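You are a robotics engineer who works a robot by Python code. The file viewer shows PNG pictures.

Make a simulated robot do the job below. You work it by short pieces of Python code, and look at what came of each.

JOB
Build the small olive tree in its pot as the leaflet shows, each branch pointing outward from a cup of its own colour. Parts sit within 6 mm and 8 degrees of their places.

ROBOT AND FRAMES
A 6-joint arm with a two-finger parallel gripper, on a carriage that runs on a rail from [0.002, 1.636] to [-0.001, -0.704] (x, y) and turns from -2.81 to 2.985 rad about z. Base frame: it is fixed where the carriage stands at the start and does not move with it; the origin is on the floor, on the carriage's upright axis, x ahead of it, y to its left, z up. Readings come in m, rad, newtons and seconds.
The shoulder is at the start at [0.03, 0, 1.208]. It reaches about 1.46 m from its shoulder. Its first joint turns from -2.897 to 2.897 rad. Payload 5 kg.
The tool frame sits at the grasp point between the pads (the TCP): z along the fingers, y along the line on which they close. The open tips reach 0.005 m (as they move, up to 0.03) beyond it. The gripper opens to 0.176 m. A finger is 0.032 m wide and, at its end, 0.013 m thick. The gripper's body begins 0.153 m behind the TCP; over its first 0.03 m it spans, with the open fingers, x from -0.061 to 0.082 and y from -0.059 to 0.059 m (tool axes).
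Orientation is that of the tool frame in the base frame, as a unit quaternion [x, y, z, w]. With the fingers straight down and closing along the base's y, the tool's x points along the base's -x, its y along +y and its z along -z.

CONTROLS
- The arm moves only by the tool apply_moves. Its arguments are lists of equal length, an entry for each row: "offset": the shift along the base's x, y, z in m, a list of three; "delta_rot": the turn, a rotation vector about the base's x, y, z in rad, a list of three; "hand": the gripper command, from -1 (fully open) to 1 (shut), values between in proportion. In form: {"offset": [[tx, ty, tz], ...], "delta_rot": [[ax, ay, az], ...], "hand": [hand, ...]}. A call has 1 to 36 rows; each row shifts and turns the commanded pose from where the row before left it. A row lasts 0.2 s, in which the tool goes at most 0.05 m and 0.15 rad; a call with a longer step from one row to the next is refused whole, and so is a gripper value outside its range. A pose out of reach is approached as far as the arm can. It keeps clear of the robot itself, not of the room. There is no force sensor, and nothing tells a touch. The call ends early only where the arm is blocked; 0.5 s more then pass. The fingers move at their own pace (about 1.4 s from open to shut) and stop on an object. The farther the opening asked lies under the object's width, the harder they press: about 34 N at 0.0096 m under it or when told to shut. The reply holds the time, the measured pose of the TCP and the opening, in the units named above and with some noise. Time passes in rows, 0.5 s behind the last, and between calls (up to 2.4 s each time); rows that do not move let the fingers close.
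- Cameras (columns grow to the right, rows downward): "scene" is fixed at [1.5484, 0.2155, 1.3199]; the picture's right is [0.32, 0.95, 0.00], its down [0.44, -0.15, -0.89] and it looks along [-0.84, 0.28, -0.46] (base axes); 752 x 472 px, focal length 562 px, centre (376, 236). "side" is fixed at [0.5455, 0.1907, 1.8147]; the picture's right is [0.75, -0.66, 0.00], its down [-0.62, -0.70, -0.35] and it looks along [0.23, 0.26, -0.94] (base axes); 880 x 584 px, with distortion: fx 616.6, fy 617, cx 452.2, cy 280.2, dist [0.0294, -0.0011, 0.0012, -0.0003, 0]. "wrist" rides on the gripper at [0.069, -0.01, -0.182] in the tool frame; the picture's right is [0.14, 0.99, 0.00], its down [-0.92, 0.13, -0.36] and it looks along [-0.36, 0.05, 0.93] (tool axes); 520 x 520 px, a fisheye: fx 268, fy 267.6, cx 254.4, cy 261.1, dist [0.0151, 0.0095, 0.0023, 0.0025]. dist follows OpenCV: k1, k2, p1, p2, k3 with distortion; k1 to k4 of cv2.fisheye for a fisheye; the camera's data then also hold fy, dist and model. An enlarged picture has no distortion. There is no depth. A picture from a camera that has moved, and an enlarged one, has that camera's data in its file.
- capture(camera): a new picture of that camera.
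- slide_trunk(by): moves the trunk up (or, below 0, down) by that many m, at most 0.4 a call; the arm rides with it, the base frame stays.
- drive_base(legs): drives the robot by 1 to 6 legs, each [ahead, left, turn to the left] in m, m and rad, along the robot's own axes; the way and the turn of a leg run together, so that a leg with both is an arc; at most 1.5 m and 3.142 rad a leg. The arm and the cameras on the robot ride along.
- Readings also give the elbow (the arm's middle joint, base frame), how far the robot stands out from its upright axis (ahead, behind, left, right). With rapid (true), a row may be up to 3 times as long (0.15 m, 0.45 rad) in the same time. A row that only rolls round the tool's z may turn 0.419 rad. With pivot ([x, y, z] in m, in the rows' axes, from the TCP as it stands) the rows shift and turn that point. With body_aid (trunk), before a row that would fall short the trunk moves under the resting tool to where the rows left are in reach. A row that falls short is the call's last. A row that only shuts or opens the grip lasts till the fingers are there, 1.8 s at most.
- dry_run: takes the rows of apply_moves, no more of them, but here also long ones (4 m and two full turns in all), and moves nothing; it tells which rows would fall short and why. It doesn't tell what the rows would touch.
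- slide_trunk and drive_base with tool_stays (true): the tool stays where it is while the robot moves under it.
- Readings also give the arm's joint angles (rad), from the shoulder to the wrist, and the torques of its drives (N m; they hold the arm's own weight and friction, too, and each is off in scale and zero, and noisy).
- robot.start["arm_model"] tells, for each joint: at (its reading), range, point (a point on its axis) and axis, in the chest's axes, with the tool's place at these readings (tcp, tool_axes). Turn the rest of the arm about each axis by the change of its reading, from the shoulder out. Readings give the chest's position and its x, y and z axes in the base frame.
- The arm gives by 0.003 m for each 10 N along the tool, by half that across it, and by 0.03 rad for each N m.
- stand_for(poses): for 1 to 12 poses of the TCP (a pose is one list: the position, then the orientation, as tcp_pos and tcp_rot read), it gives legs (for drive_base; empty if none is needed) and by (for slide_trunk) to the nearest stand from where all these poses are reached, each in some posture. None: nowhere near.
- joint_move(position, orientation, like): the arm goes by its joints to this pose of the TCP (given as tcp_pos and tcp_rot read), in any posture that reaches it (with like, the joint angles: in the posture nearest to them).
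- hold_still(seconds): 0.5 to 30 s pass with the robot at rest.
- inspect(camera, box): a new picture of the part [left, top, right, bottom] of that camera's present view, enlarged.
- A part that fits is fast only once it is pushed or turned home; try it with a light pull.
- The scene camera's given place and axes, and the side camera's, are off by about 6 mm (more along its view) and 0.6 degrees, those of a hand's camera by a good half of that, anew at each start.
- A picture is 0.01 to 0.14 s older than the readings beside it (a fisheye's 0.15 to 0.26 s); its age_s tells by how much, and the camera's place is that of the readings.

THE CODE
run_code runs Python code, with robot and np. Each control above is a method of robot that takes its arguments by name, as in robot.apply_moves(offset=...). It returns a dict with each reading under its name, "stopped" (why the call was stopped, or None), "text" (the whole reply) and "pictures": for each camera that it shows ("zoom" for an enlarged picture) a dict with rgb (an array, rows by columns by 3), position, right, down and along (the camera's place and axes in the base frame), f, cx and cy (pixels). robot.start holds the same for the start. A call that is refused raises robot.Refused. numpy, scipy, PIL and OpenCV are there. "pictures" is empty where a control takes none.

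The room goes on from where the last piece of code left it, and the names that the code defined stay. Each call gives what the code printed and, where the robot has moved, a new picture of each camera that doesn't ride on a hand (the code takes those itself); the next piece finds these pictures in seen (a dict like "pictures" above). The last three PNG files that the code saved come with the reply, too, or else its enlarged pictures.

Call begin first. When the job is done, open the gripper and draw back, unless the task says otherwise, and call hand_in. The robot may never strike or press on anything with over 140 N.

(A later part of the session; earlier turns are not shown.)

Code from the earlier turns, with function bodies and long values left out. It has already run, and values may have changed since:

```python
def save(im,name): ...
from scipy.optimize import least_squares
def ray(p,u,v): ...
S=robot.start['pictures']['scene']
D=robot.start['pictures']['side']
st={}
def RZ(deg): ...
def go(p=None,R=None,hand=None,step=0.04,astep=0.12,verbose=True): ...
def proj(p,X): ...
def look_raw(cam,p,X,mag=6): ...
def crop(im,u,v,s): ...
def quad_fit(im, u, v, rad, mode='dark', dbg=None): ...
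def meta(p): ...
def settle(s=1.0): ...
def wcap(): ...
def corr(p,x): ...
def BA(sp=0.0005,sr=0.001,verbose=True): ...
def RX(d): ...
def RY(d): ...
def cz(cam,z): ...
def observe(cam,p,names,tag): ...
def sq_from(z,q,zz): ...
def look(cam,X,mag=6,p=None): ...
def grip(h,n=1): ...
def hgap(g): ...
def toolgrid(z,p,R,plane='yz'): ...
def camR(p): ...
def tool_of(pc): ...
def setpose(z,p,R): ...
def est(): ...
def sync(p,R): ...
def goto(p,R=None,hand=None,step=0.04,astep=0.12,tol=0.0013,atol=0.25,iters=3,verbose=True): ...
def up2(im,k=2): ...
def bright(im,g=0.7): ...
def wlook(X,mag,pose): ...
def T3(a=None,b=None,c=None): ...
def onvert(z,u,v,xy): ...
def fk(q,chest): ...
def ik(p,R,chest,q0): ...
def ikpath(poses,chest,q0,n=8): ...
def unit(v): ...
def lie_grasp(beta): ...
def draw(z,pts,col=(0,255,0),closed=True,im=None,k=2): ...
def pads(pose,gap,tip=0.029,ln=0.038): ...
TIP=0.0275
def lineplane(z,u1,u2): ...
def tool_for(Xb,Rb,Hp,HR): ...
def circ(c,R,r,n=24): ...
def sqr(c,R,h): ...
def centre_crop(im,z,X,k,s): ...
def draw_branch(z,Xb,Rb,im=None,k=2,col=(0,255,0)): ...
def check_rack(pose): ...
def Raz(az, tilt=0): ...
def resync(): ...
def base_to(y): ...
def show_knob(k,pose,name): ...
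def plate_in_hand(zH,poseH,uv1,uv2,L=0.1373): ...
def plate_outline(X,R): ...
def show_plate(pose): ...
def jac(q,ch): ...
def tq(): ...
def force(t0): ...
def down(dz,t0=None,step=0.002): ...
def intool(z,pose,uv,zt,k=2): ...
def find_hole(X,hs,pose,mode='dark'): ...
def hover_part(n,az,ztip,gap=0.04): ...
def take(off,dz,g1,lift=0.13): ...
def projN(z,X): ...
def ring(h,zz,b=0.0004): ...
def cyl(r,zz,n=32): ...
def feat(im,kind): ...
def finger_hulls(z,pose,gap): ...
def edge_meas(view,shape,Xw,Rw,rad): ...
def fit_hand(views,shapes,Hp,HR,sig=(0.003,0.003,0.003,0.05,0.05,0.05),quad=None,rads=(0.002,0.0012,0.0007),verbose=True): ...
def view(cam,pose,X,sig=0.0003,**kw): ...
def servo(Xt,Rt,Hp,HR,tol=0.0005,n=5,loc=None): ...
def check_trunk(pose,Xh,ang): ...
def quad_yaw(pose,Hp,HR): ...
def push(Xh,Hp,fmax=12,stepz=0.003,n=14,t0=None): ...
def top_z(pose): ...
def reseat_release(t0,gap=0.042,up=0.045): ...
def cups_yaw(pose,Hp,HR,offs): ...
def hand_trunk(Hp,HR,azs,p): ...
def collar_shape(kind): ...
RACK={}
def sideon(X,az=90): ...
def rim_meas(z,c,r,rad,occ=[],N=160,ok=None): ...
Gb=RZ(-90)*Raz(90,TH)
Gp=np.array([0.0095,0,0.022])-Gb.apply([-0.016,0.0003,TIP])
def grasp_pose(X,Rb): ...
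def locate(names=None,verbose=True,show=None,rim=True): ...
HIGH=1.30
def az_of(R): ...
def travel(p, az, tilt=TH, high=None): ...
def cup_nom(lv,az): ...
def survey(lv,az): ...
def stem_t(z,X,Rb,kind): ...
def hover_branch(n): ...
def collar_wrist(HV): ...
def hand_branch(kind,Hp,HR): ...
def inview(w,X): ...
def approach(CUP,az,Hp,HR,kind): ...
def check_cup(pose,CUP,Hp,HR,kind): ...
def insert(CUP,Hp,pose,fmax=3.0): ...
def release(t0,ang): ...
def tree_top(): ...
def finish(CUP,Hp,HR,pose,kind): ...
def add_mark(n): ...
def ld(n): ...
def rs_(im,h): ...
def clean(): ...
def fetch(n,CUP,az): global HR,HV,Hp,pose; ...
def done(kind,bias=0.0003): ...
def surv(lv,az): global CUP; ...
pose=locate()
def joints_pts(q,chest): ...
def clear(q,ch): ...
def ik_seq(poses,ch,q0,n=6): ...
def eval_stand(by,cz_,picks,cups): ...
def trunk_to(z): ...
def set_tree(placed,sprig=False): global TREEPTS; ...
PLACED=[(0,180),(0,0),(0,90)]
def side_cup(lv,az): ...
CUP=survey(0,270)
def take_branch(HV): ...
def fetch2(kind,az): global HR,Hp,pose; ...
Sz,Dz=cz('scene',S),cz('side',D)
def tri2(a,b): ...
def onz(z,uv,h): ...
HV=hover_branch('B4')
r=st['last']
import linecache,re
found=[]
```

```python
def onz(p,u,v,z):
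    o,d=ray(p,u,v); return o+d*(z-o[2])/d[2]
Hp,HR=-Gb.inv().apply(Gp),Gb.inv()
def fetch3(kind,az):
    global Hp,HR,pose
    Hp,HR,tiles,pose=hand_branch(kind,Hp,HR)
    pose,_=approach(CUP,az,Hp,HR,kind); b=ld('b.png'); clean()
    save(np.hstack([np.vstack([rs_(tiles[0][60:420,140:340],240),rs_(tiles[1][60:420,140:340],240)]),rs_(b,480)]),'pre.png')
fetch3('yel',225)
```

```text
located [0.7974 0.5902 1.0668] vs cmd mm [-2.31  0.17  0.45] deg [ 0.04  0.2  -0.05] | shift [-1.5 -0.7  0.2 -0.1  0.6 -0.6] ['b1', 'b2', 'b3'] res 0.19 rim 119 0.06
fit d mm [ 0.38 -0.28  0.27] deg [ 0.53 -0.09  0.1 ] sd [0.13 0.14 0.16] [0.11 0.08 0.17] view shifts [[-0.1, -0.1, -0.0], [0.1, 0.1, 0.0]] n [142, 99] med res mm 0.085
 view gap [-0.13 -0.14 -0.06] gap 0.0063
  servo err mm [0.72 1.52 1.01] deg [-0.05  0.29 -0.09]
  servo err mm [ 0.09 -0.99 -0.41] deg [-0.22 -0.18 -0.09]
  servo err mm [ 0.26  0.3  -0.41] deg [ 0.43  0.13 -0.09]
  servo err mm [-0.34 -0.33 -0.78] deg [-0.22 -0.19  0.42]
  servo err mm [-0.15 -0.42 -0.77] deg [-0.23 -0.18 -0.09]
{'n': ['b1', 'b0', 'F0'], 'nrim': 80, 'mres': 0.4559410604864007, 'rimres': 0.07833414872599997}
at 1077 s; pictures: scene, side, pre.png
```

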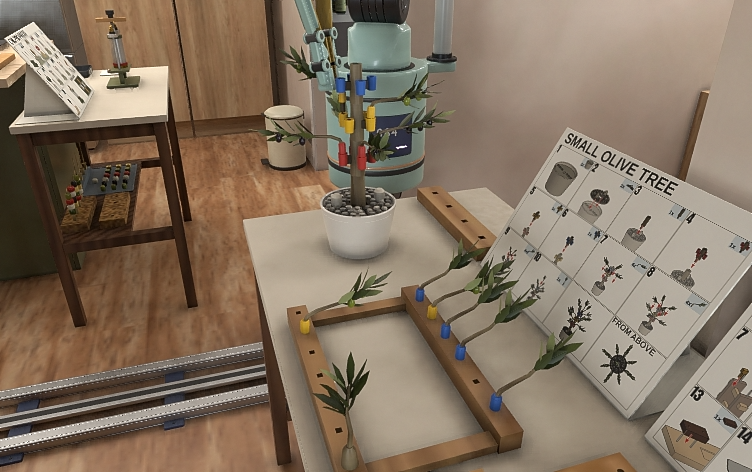

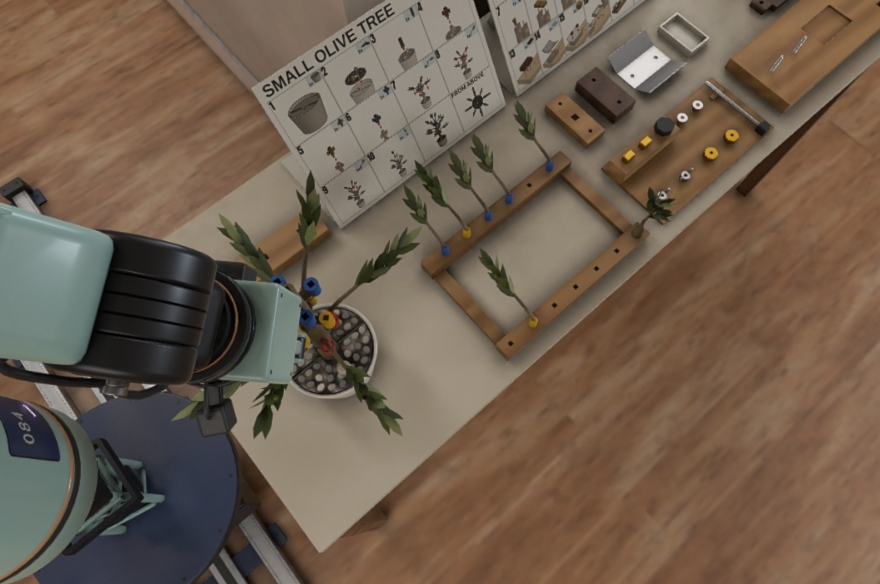

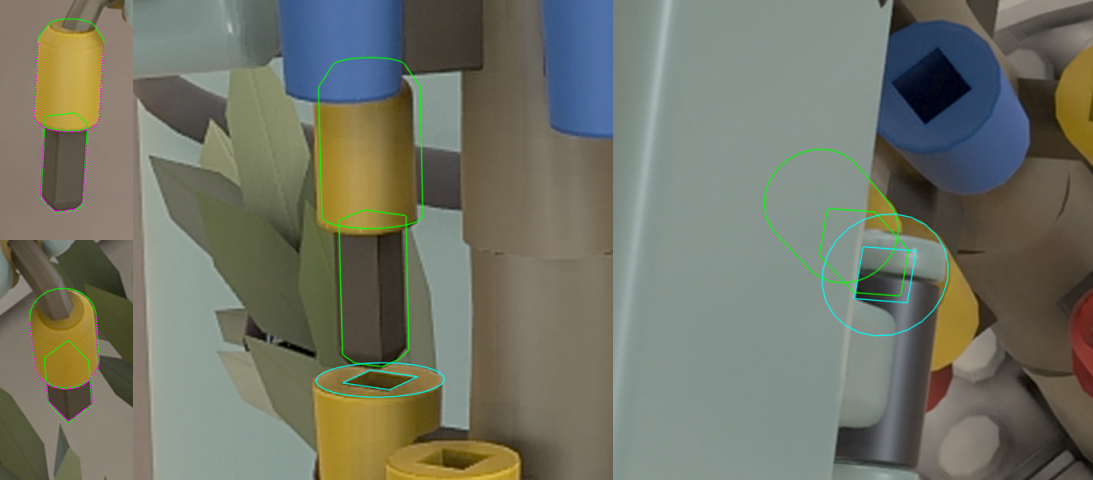

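```python
def nudge(d,kind):
    global pose
    go(st['p']+np.array(d)/1000,verbose=False); settle(1.0); pose=locate(verbose=False); e=pose[0]+pose[1].apply(Hp)-CUP[0]; print('off mm',np.round(e*1000,2),st['loc'])
    check_cup(pose,CUP,Hp,HR,kind)
nudge([0.3,0.8,0],'yel')
```

```text
off mm [ 0.23  0.35 22.58] {'n': ['b1', 'b0', 'F0'], 'nrim': 80, 'mres': 0.5516149318798167, 'rimres': 0.08228118284938422}
at 1078 s; pictures: scene, side, b.png
```

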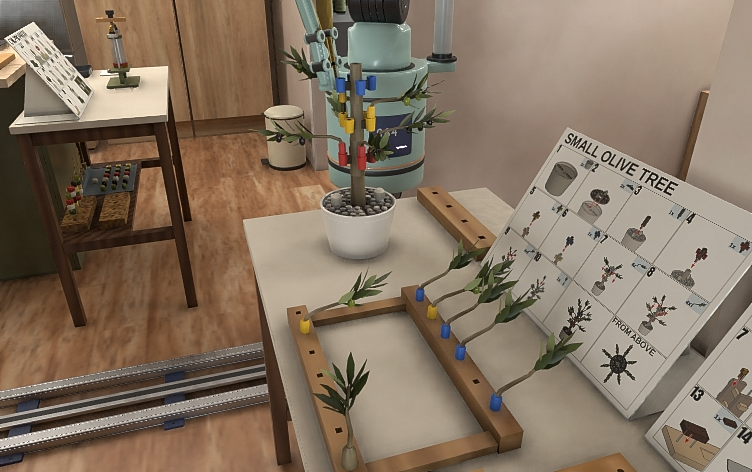

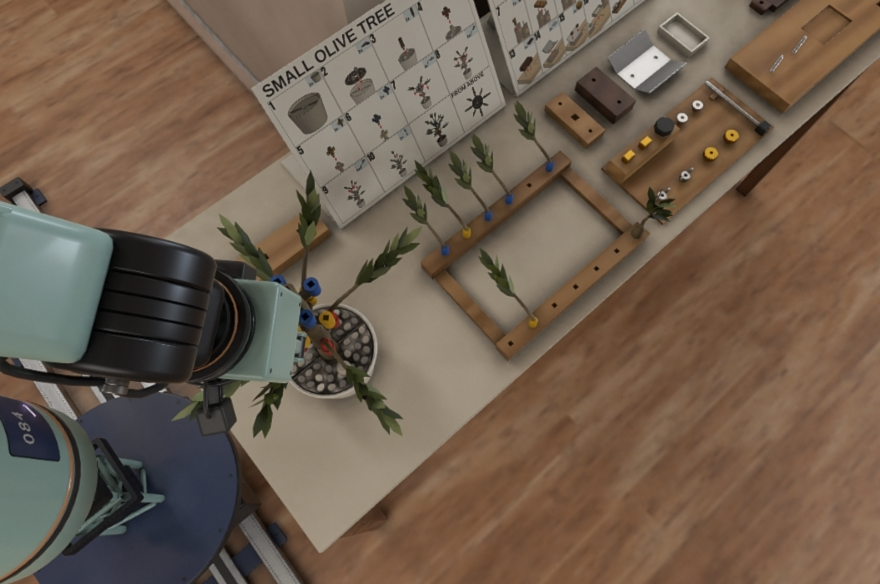

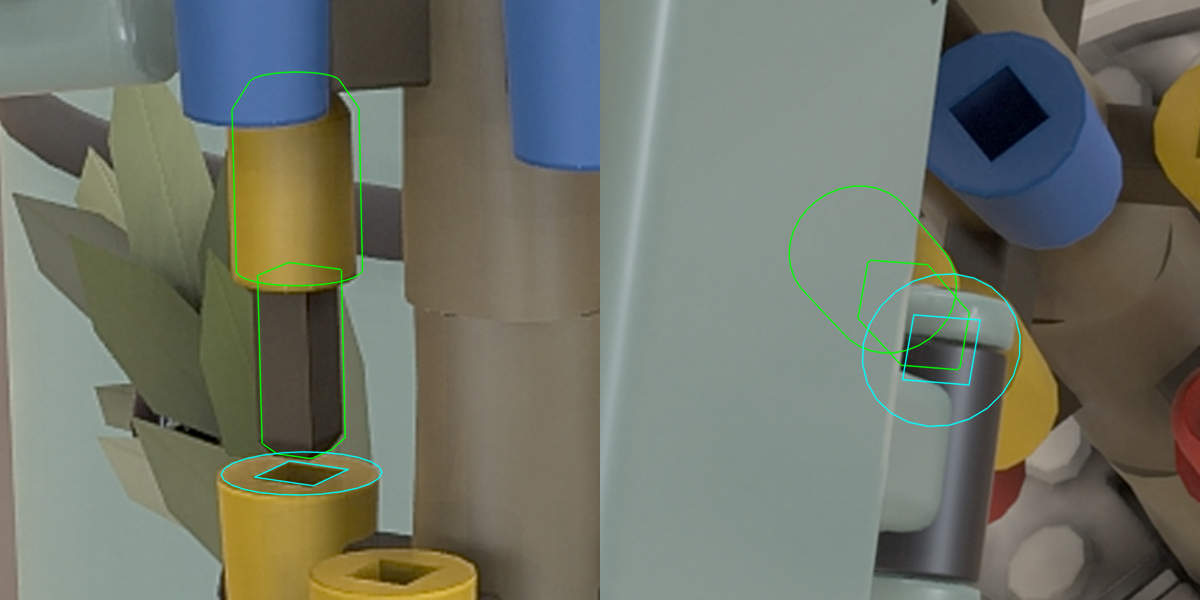

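```python
CUP=(CUP[0]+[0.0002,0.0003,0],CUP[1])
t1=done('yel',bias=0.0); PLACED.append((1,225)); set_tree(PLACED)
t2=surv(1,135); print(st['loc'],st['last']['joint angles']); save(np.hstack([t1,t2]),'o.png')
```

```text
20.1:[-0.3, 0.1, -0.3] 17.6:[0.5, 0.1, -0.4] 15.1:[-0.0, -0.0, 0.1] 12.6:[0.5, 0.0, -0.5] 10.1:[-0.1, 0.1, 0.1] 7.6:[0.4, -0.1, -0.6] 5.1:[-0.4, -0.2, 0.1] 2.6:[-0.1, 0.1, -0.4] 1.4:[0.2, -0.2, -0.2] 0.2:[0.5, 0.1, -0.4] -1.0:[0.4, 0.2, 0.2] -2.2:[-0.6, -0.0, 2.0] -3.4:[-0.9, -0.7, 5.1]
seat off mm [-0.2329  0.0344 -0.0039]
release F [-0.6 -0.7  2.7] [ 0.2  0.3 -0.1]
tree top off mm [0.73 0.32] ang -1.17
 located [0.5028 0.5525 1.1099] vs cmd mm [-0.47  0.21  1.75] deg [-0.   -0.33  0.15] | shift [-0.2 -1.1  1.  -0.1  0.2  0.1] ['b1', 'b2', 'b0'] res 0.14 rim 95 0.04
cup 1 135 off nominal mm [0.7488 1.5725 0.    ] L 7.60 ang 133.82 res 0.19
{'n': ['b1', 'b2', 'b0'], 'nrim': 95, 'mres': 0.13577152428809333, 'rimres': 0.03968986815106956} [0.257, -0.063, 0.0, 2.215, -0.112, 0.836, 0.588]
at 1111 s; pictures: scene, side, o.png
```

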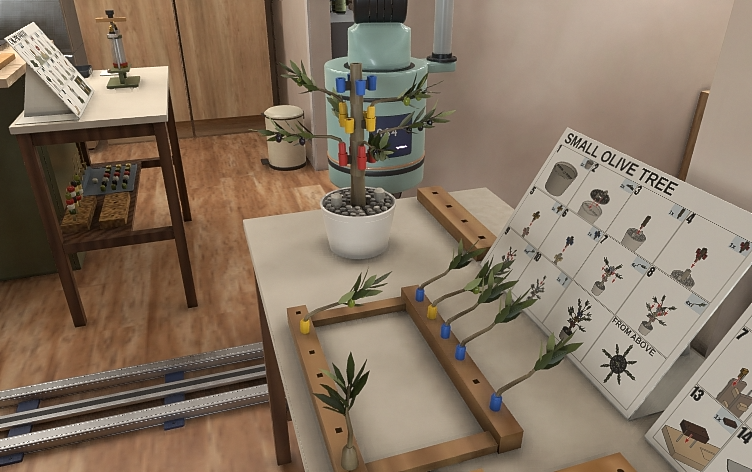

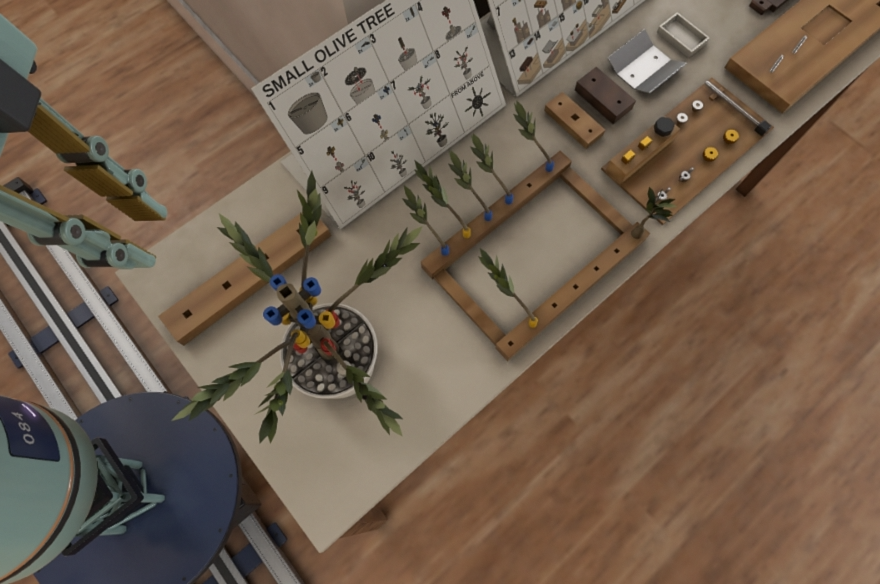

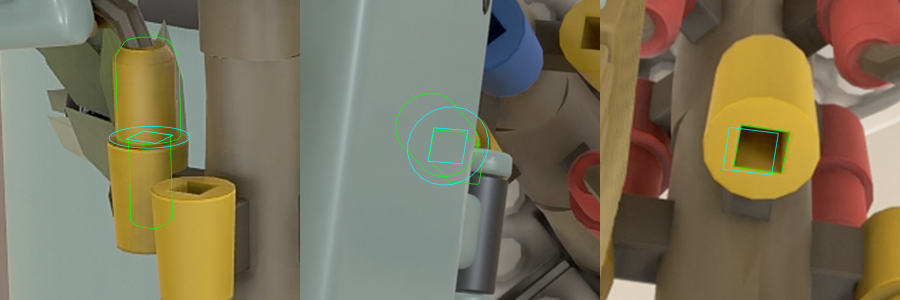

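```python
eval_stand(0.72,1.2,['B1','F1'],[])
HV=hover_branch('B1'); r=st['last']; print(r['elbow'],clear(r['joint angles'],r['chest position']),HV['ok'])
assert abs(HV['t'])<0.0035
fetch2('yel',135)
```

```text
0.72 1.2 B1 0.94/0.57/0.07 | F1 0.97/0.55/0.06
 located [0.8718 0.5621 0.8612] vs cmd mm [ 1.25 -0.28  0.41] deg [ 0.35 -0.19  0.33] | shift [0. 0. 0. 0. 0. 0.] [] res 0.00 rim 0 0.00
stem t -1.61 mm yaw -1.63 width 4.80 res 0.08
[0.5747, 0.6636, 1.5543] 0.08365761337943943 True
collar off mm [ 0.8941 -2.2661 -0.1744]
pre-grasp err [-0.9  1.1 -0.4]
grasp err [ 0.   0.  -0.2]
gap 0.0064 F [-0.2  0.   0.2] err [ 0.0291  0.0221 -0.1994]
  pull F [-0.4  0.3  0. ]
  pull F [-0.3 -0.   0.3]
  pull F [-0.3  0.2  0.6]
 located [0.7989 0.5892 1.0633] vs cmd mm [-0.76 -0.87 -3.01] deg [-0.22  0.01  0.18] | shift [-1.9 -0.5  0.2  0.2  1.5 -0.8] ['b1', 'b2', 'b3'] res 0.30 rim 122 0.06
fit d mm [ 0.54 -0.15  0.33] deg [ 0.64 -0.21  0.11] sd [0.13 0.14 0.16] [0.11 0.08 0.17] view shifts [[-0.1, -0.1, -0.0], [0.1, 0.1, 0.0]] n [142, 99] med res mm 0.107
 view gap [-0.17 -0.23 -0.09] gap 0.0064
  servo err mm [-1.   -1.11  0.32] deg [ 0.27 -0.12 -0.03]
  servo err mm [ 0.07 -0.16  0.74] deg [-0.25 -0.06 -0.01]
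{'n': ['b1', 'b2', 'b0'], 'nrim': 85, 'mres': 0.3601860390149691, 'rimres': 0.045357841463833544}
at 1149 s; pictures: scene, side, pre.png
```

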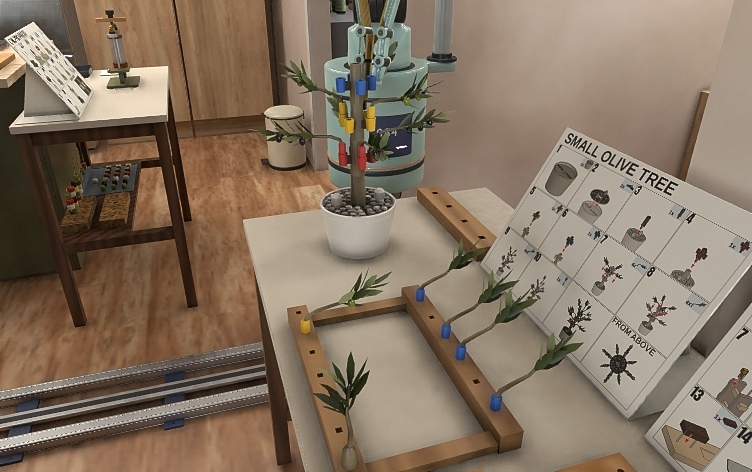

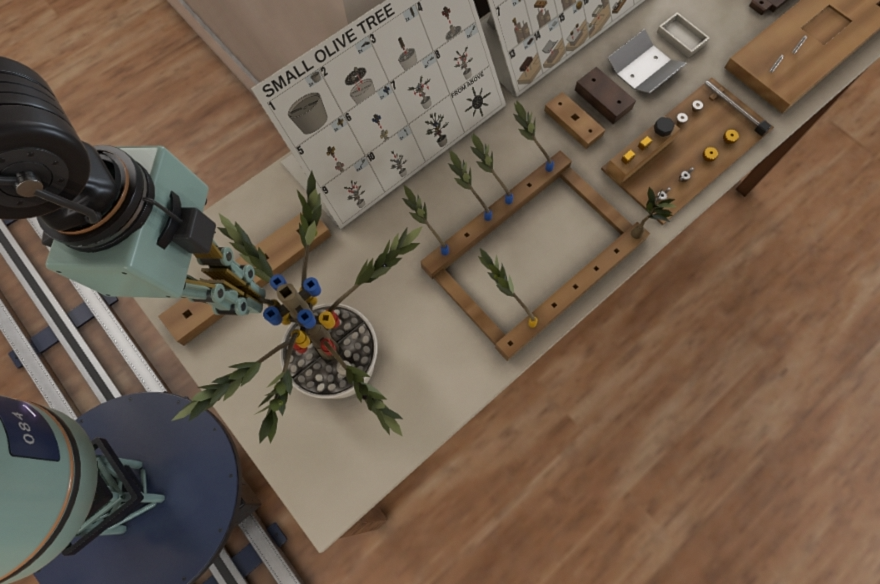

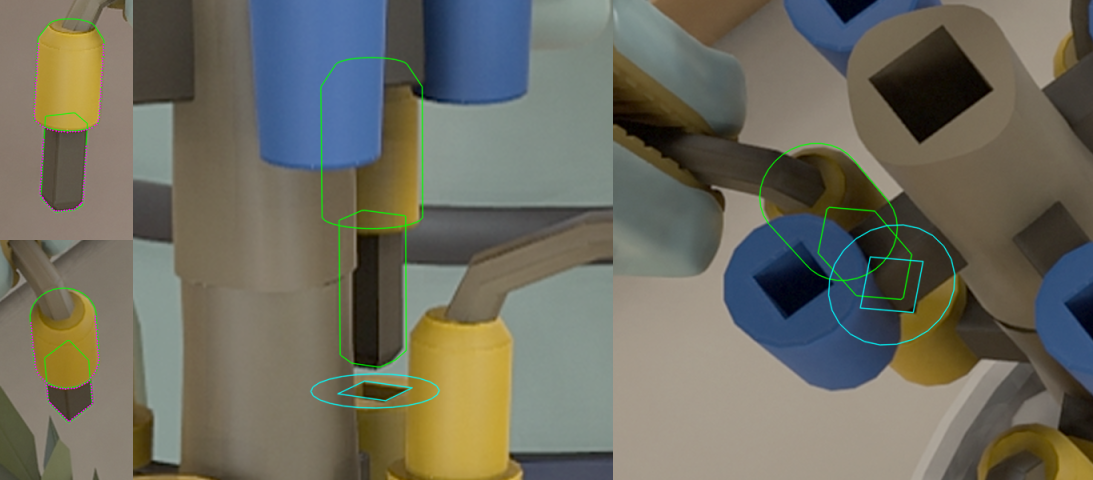

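```python
go(st['p']+[0.0001,0.0003,0],verbose=False)
t1=done('yel',bias=0.0); PLACED.append((1,135)); set_tree(PLACED)
t2=surv(1,315); print(st['loc'],st['last']['joint angles']); save(np.hstack([t1,t2]),'o.png')
```

```text
21.7:[0.4, -0.1, -0.1] 19.2:[0.3, 0.4, -0.0] 16.7:[-0.1, 0.2, -0.2] 14.2:[-0.0, -0.4, -0.9] 11.7:[0.3, -0.3, -0.6] 9.2:[0.4, 0.3, -0.4] 6.7:[0.3, -0.3, -0.5] 4.2:[-0.1, 0.3, -0.2] 1.7:[0.3, -0.4, -0.2] 0.5:[-0.0, -0.0, -0.1] -0.7:[0.1, -0.6, -0.4] -1.9:[-0.4, 0.3, 1.8] -3.1:[-0.5, 0.8, 4.2]
seat off mm [-0.5323  0.3893 -0.4373]
release F [-0.3  0.5  2.1] [-0.2 -0.1 -0.3]
tree top off mm [0.52 0.26] ang -1.21
 located [0.6044 0.4544 1.1102] vs cmd mm [-0.37  1.47  2.12] deg [-0.19 -0.06  0.31] | shift [-0.2  1.3  0.5 -0.4 -1.  -1. ] ['b2', 'b3', 'F0'] res 1.14 rim 96 0.08
cup 1 315 off nominal mm [-0.7569  0.7384  0.    ] L 7.64 ang 313.87 res 0.16
{'n': ['b2', 'b3', 'F0'], 'nrim': 96, 'mres': 1.1385448944953445, 'rimres': 0.08257587476220377} [0.476, 0.363, 0.0, 1.646, 0.052, 1.297, -2.862]
at 1185 s; pictures: scene, side, o.png
```

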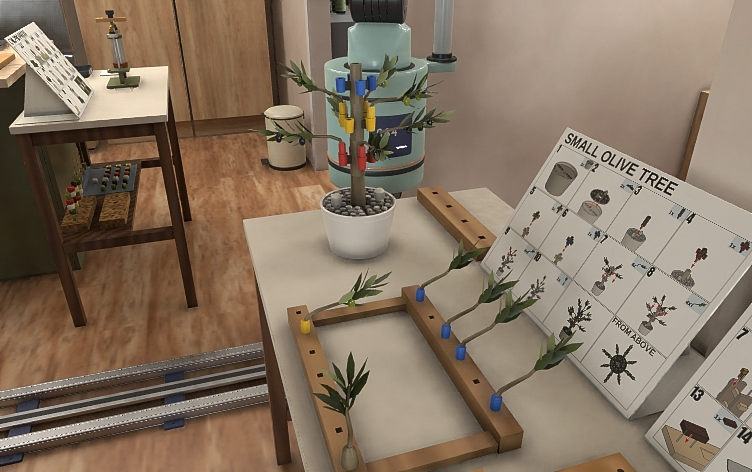

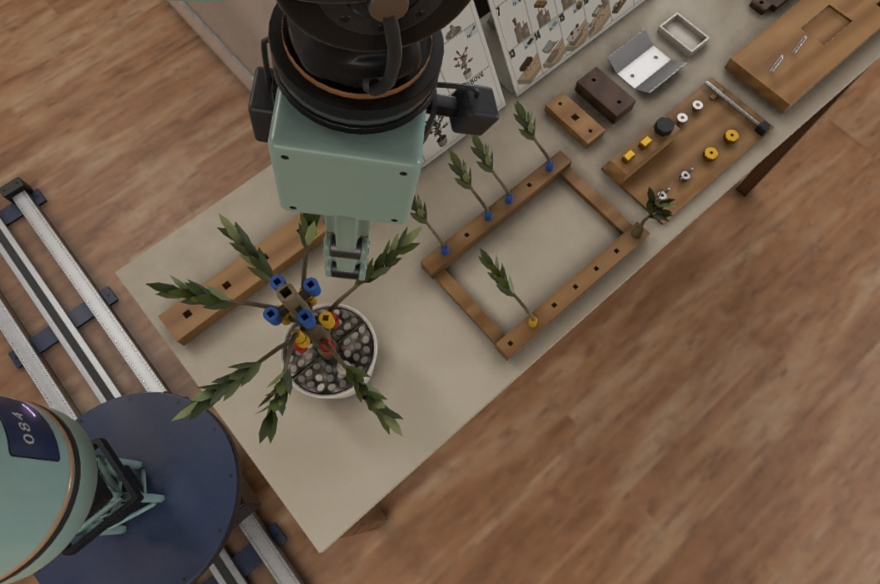

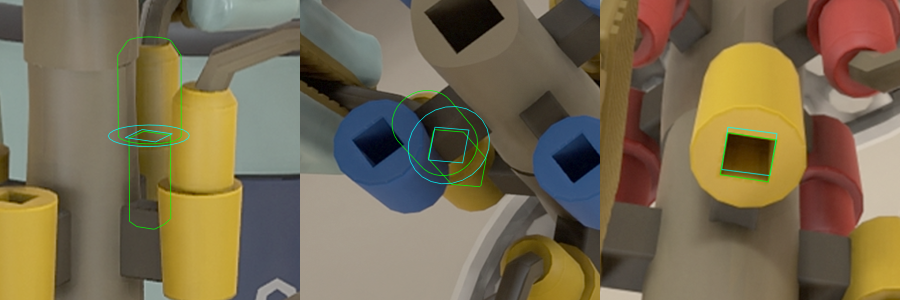

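```python
side_cup(1,315)
HV=hover_branch('F1'); r=st['last']; print(r['elbow'],clear(r['joint angles'],r['chest position']),HV['ok'])
assert abs(HV['t'])<0.0035
fetch2('yel',315)
```

```text
1 315 off mm [-0.37  0.13] L 7.63 ang -1.09 res 0.06
 located [0.8452 0.3624 0.8611] vs cmd mm [ 0.85 -0.19  0.27] deg [-0.29  0.32  0.02] | shift [0. 0. 0. 0. 0. 0.] [] res 0.00 rim 0 0.00
stem t -1.34 mm yaw -1.56 width 4.80 res 0.10
[0.5527, 0.5346, 1.5433] 0.07419551065134773 True
collar off mm [ 1.7356 -1.9259 -0.028 ]
pre-grasp err [-1.8 -2.3 -1.6]
grasp err [ 0.3  2.4 -0. ]
gap 0.0059 F [-0.1 -0.1  0.2] err [ 1.7341  0.6548 -0.6827]
  pull F [0.  0.2 0.5]
  pull F [-0.4  0.3  0.3]
  pull F [-0.1  0.3  0.5]
 located [0.7994 0.5904 1.0664] vs cmd mm [-0.32  0.33  0.11] deg [-0.08  0.12  0.28] | shift [-1.3 -0.4  0.5  1.   0.9 -0.1] ['b1', 'b2', 'b3'] res 0.15 rim 122 0.07
fit d mm [-1.02  0.1   0.27] deg [1.1  0.01 0.12] sd [0.13 0.14 0.16] [0.11 0.08 0.17] view shifts [[-0.1, -0.1, -0.0], [0.1, 0.1, 0.0]] n [142, 99] med res mm 0.097
 view gap [-0.16 -0.24 -0.09] gap 0.0059
  servo err mm [ 0.31  0.44 -0.39] deg [ 0.   -0.3   0.05]
{'n': ['b2', 'b3', 'F0'], 'nrim': 81, 'mres': 1.068311241214968, 'rimres': 0.10876540866504161}
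at 1236 s; pictures: scene, side, pre.png
```

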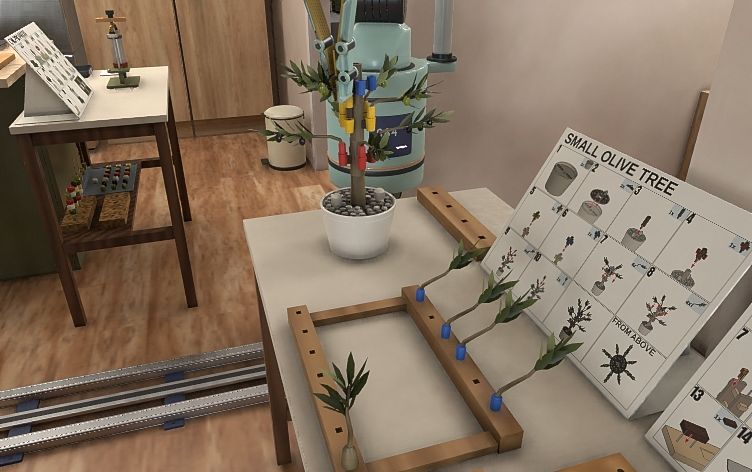

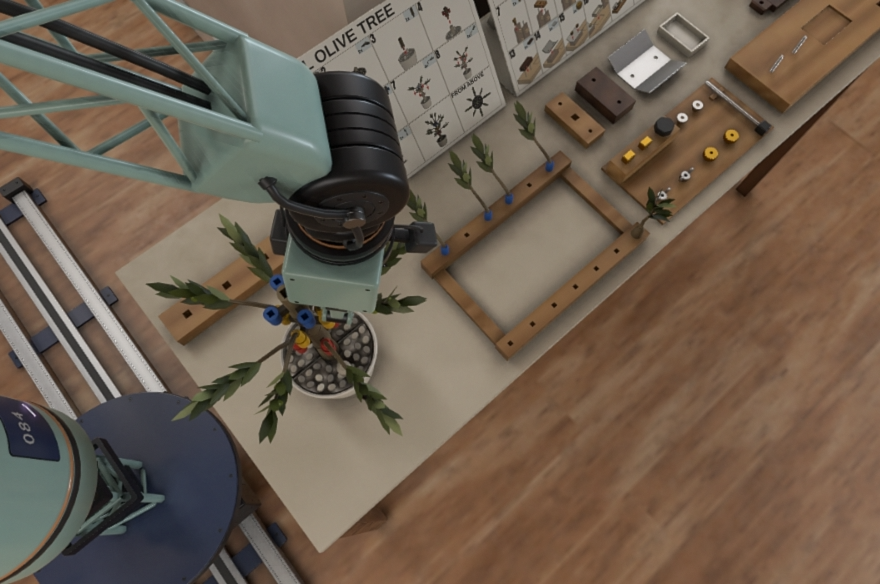

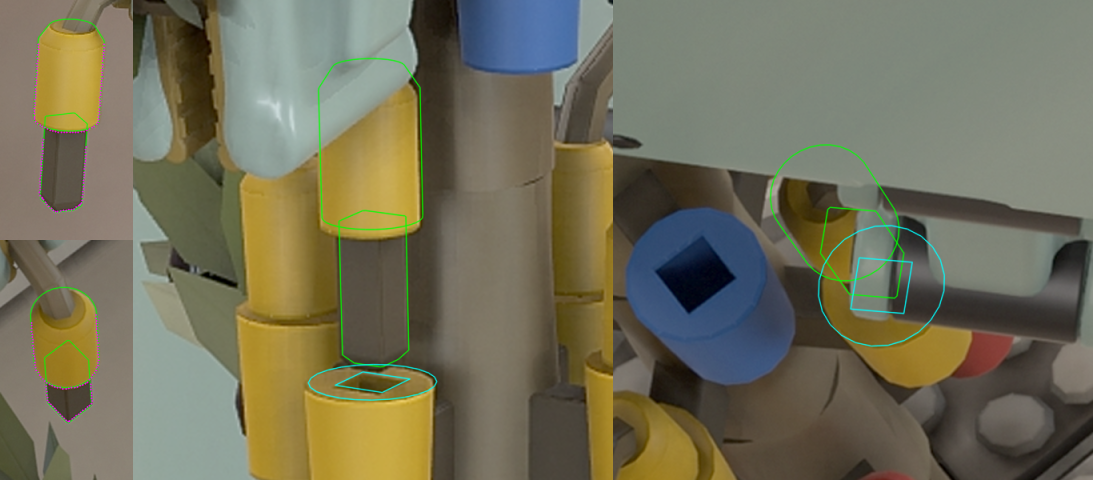

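```python
t1=done('yel',bias=0.0); PLACED.append((1,315)); set_tree(PLACED)
travel([0.80,0.50,HIGH],200); travel([0.80,0.50,HIGH],90); settle(0.5); tree_top()
for az in(0,90,180,270): side_cup(2,az)
z=look('scene',np.array([0.554,0.5026,1.05]),3); save(np.hstack([t1,rs_(bright(z['rgb']),300)]),'o.png'); save(bright(z['rgb']),'p.png')
set_tree(PLACED+[(2,180),(2,270),(2,90)]); eval_stand(0.72,1.2,['B5','B3','B2','B0'],[]); set_tree(PLACED+[(2,180)]); eval_stand(0.72,1.2,['B5','B3','B2','B0'],[]); set_tree(PLACED); eval_stand(0.72,1.2,['B5','B3','B2','B0'],[])
```

```text
20.6:[-0.2, -0.1, 0.2] 18.1:[0.4, -0.1, -0.3] 15.6:[0.2, -0.1, -0.1] 13.1:[0.1, -0.0, -0.5] 10.6:[-0.0, -0.1, -0.2] 8.1:[0.2, 0.0, -0.2] 5.6:[-0.4, 0.0, -0.1] 3.1:[-0.1, -0.2, 0.3] 0.6:[0.3, -0.1, -0.1] -0.6:[0.1, -0.1, 1.2] -1.8:[0.8, -0.0, 4.7]
seat off mm [-0.1784 -0.5445  0.0449]
release F [ 0.1 -0.1  0.7] [0.  0.1 0.6]
tree top off mm [0.31 0.2 ] ang -0.86
tree top off mm [0.31 0.2 ] ang -0.84
2 0 off mm [ 0.27 -0.33] L 7.60 ang -0.63 res 0.08
2 90 off mm [0.92 0.24] L 7.59 ang -1.03 res 0.06
2 180 off mm [0.36 0.87] L 7.60 ang -1.13 res 0.07
2 270 off mm [-0.33  0.3 ] L 7.59 ang -0.77 res 0.07
0.72 1.2 B5 0.82/1.01/0.01 | B3 0.92/0.76/0.10 | B2 0.94/0.66/0.11 | B0 0.80/0.49/0.03
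0.72 1.2 B5 0.82/1.01/0.05 | B3 0.92/0.76/0.10 | B2 0.94/0.66/0.11 | B0 0.80/0.49/0.03
0.72 1.2 B5 0.82/1.01/0.05 | B3 0.92/0.76/0.10 | B2 0.94/0.66/0.11 | B0 0.80/0.49/0.03
at 1264 s; pictures: scene, side, o.png, p.png
```

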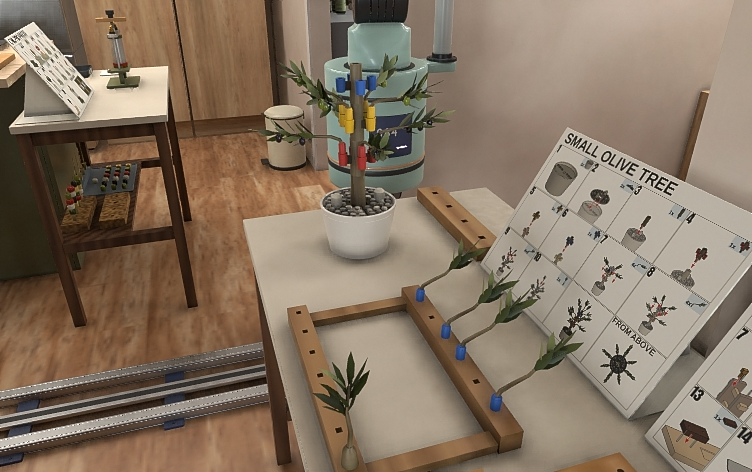

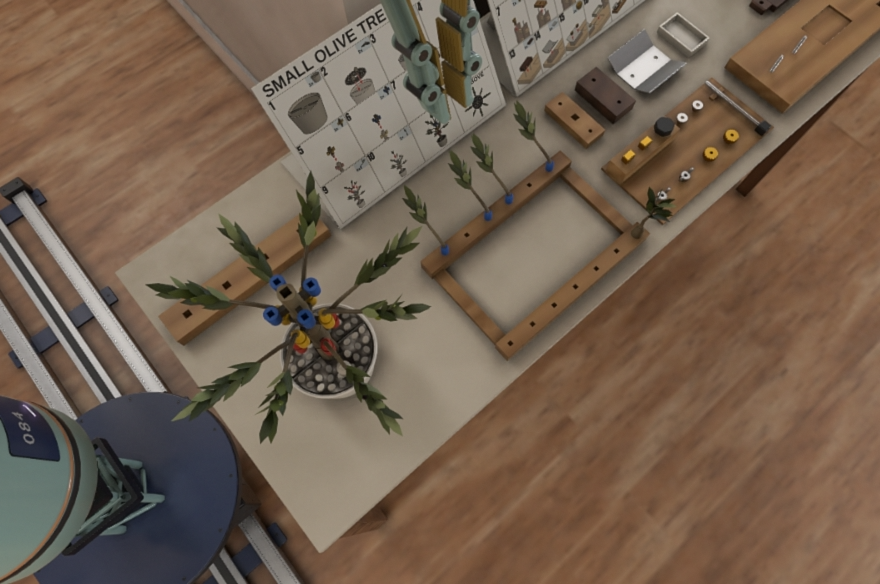

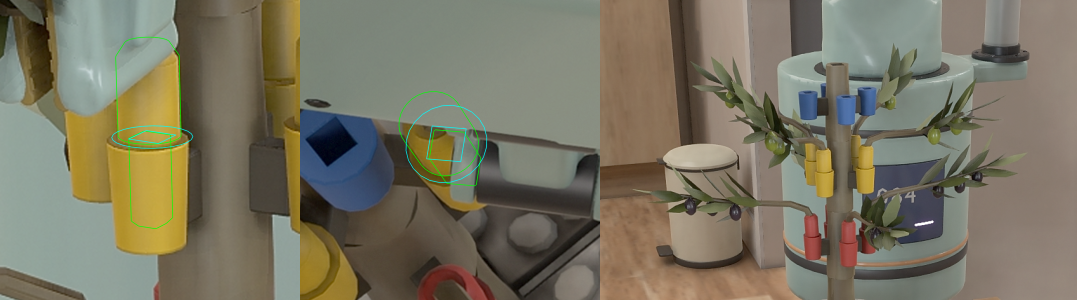

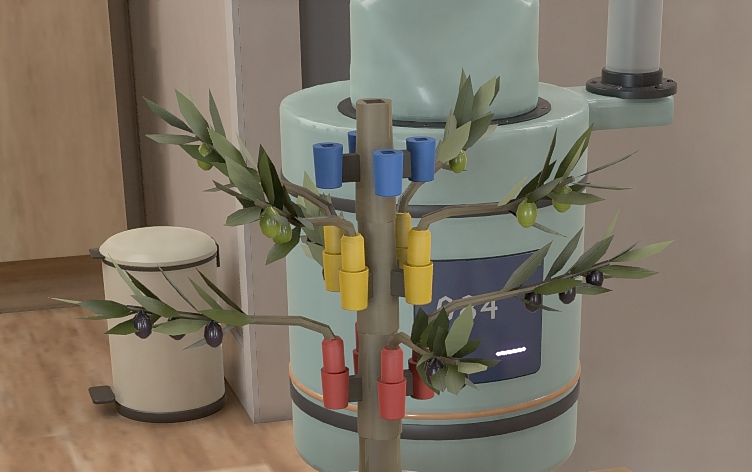

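```python
HIGH=1.34
go([0.80,0.50,HIGH],verbose=False)
t2=surv(2,180); print(st['loc'],st['last']['joint angles'])
HV=hover_branch('B5'); r=st['last']; print(r['elbow'],clear(r['joint angles'],r['chest position']),HV['ok'])
save(np.hstack([t2,rs_(ld('a.png'),300)]),'o.png')
```

```text
located [0.4819 0.5018 1.1784] vs cmd mm [-1.03 -0.09  0.32] deg [ 0.03 -0.14  0.14] | shift [ 0.4 -0.1  0.4  0.2 -0.2  0.3] ['b1', 'b0'] res 0.10 rim 101 0.04
cup 2 180 off nominal mm [-0.1475  0.9622  0.    ] L 7.60 ang 178.91 res 0.10
{'n': ['b1', 'b0'], 'nrim': 101, 'mres': 0.09852483475698162, 'rimres': 0.04229848607051737} [0.541, -0.091, 0.0, 2.152, 0.108, 0.927, -0.607]
 located [1.0787 0.5627 0.8628] vs cmd mm [0.23 0.29 1.97] deg [-0.26 -0.24  0.24] | shift [-0.3 -0.6  1.2 -0.9  1.   0.3] ['F0'] res 0.13 rim 0 0.00
stem t -0.47 mm yaw 0.85 width 5.80 res 0.19
[0.651, 0.6681, 1.3874] 0.058055079279168406 False
at 1288 s; pictures: scene, side, a.png, o.png
```

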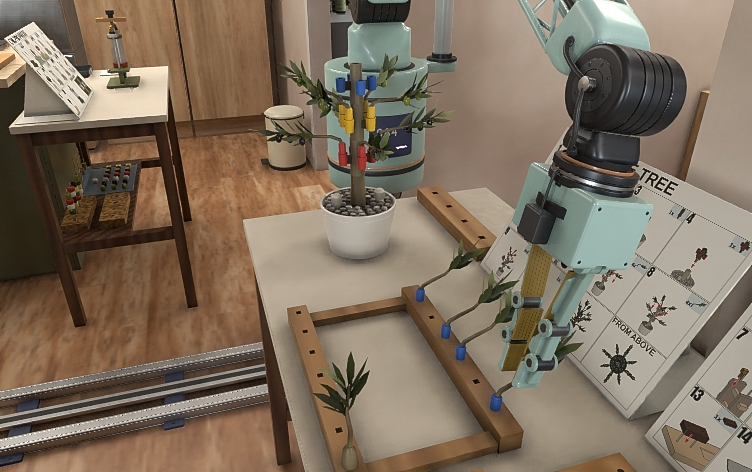

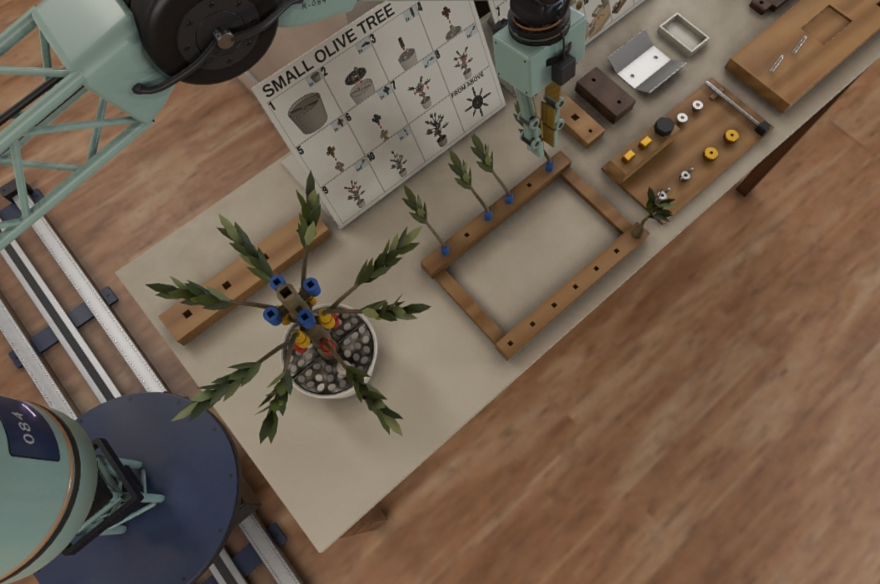

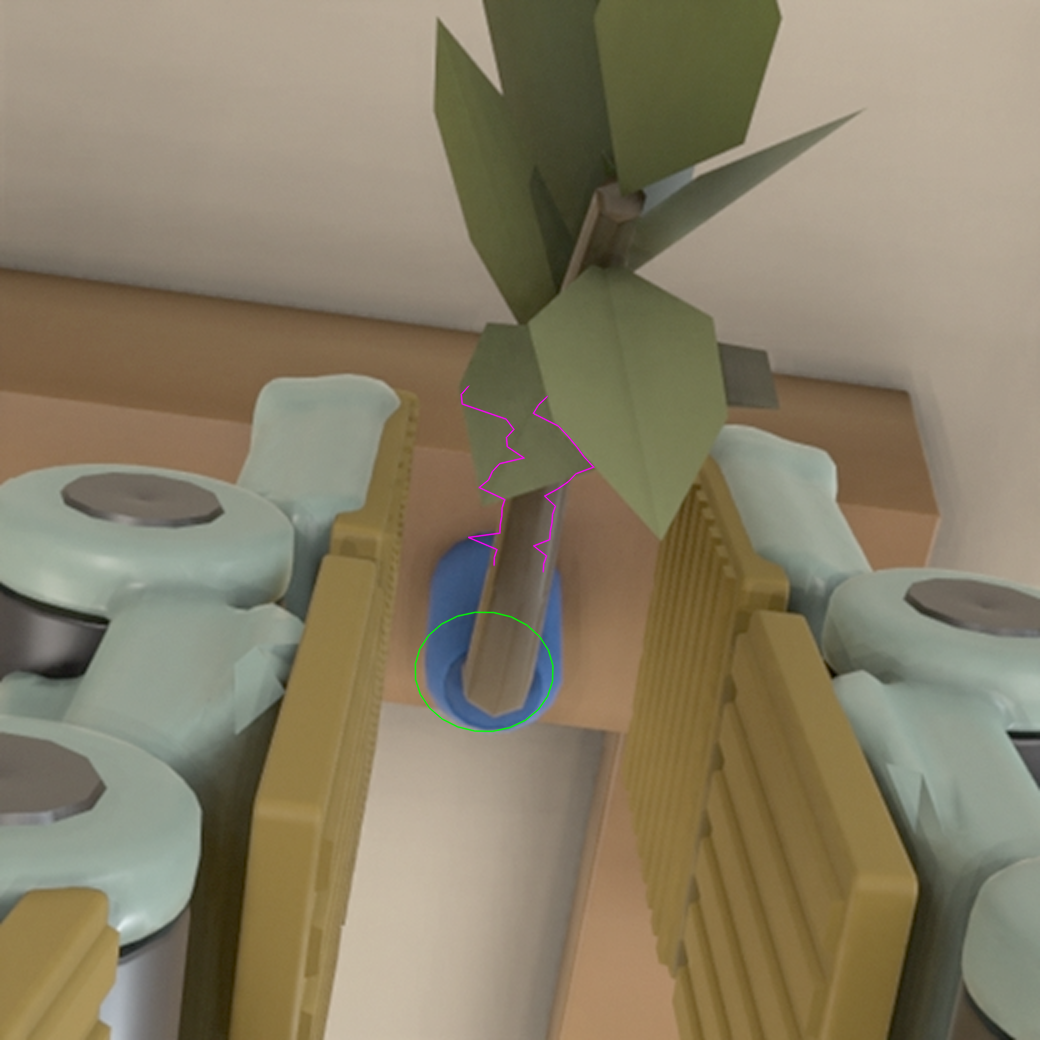

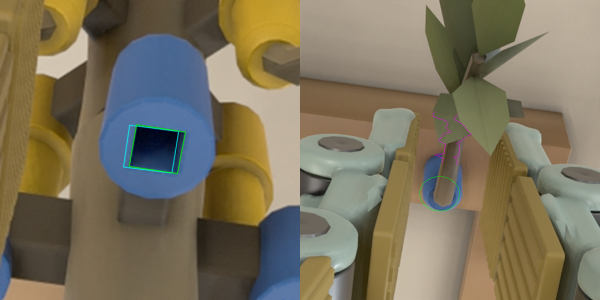

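```python
clean(); tiles=[]
for n in('B5','B3'):
    Xb=RACK[n]['X']; z=look('scene',Xb+[0,0.05,0.05],4); Rb=RZ(90)*RY(2.2); p,R=grasp_pose(Xb,Rb); im=up2(bright(z['rgb']),1.3); k=im.shape[1]/z['rgb'].shape[1]
    im=draw(z,p+R.apply([[-0.016,0,TIP],[0.016,0,TIP],[0.016,0,-0.02],[0.019,0,-0.06],[-0.019,0,-0.06],[-0.016,0,-0.02]]),im=im,k=k)
    tiles.append(im)
save(np.hstack(tiles),'b.png')
```

```text
at 1288 s; pictures: b.png
```

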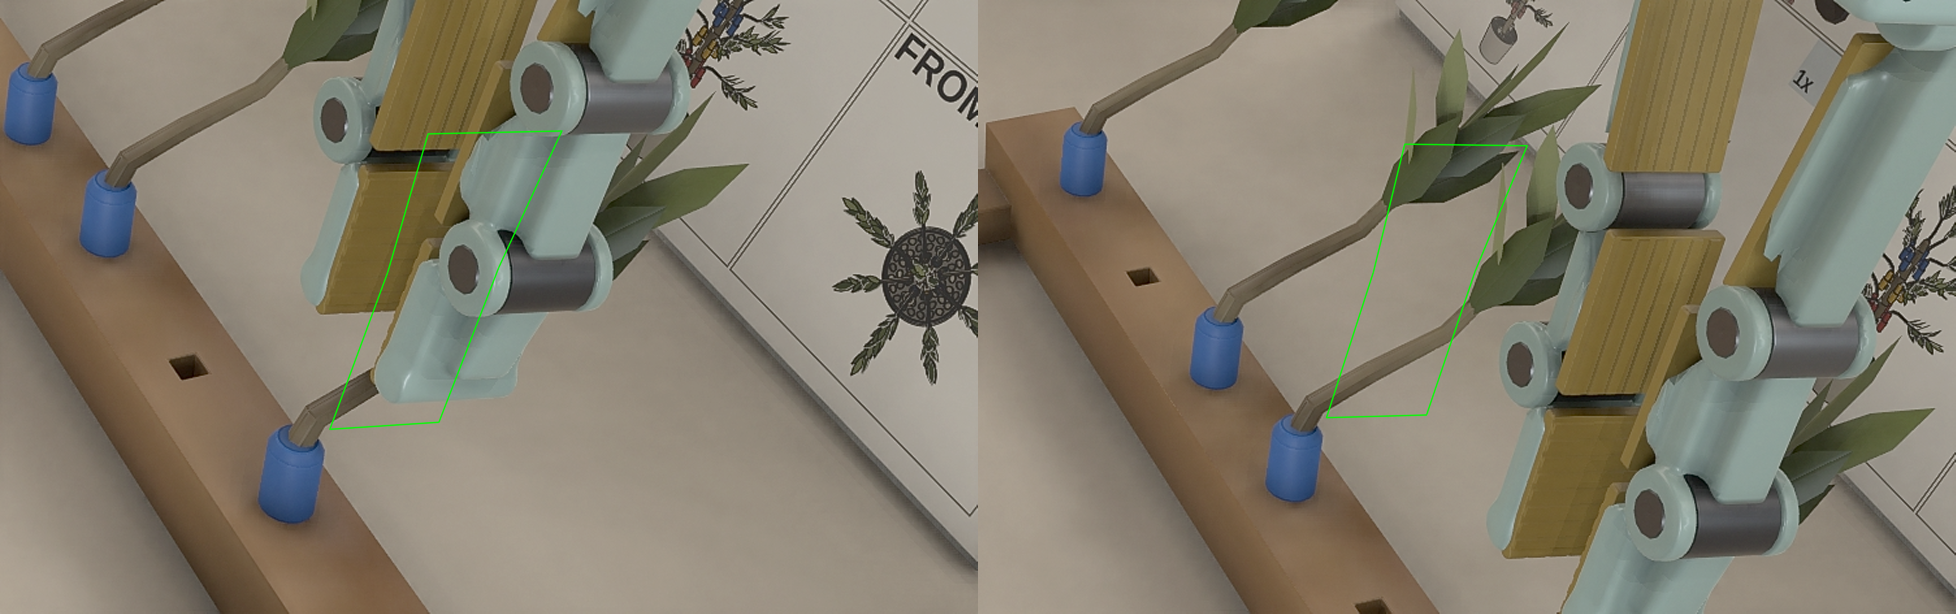

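```python
assert (Gb*Raz(0,10).inv()).magnitude()<1e-6
Gb10,Gp10=Gb,Gp.copy()
TH=2; Gb=Raz(0,2); Gp=np.array([0.0258,0.0003,0.047])
def release(t0,ang):
    go(st['p']+[0,0,0.0015],verbose=False); settle(0.5); f1=force(t0); grip(hgap(0.018)); settle(0.5); f2=force(t0)
    go(st['p']+st['R'].apply([0,0,-0.035]),step=0.007,verbose=False); print('release F',f1,f2)
    go(st['p']+[0,0,0.06],step=0.015,verbose=False); go([st['p'][0],st['p'][1],HIGH],verbose=False)
def rehover(n):
    b=RACK[n]; Rb=RZ(b['az'])*RY(2.2); X=b['X']+RZ(b['az']).apply([0.0003,0,0]); p,R=grasp_pose(X,Rb)
    goto(p+[0,0,0.025],R,iters=3,verbose=False,step=0.01,astep=0.04); pose=locate(); z=wlook(X+Rb.apply([0.025,0,0.035]),5,pose)
    save(draw(z,circ(X+Rb.apply([0,0,0.018]),Rb,0.007)),'a.png')
    return dict(n=n,X=X,Rb=Rb,pose=pose,t=0,yaw=0,ok=False)
HV=rehover('B5')
Xb=RACK['B5']['X']; z=look('scene',Xb+[0,0.05,0.05],4); save(np.hstack([rs_(ld('a.png'),600),rs_(bright(z['rgb']),600)]),'o.png')
import os; os.remove('a.png')
```

```text
located [1.0786 0.5585 0.8626] vs cmd mm [0.11 0.3  0.89] deg [0.17 0.04 0.22] | shift [0. 0. 0. 0. 0. 0.] [] res 0.00 rim 0 0.00
at 1293 s; pictures: scene, side, o.png
```

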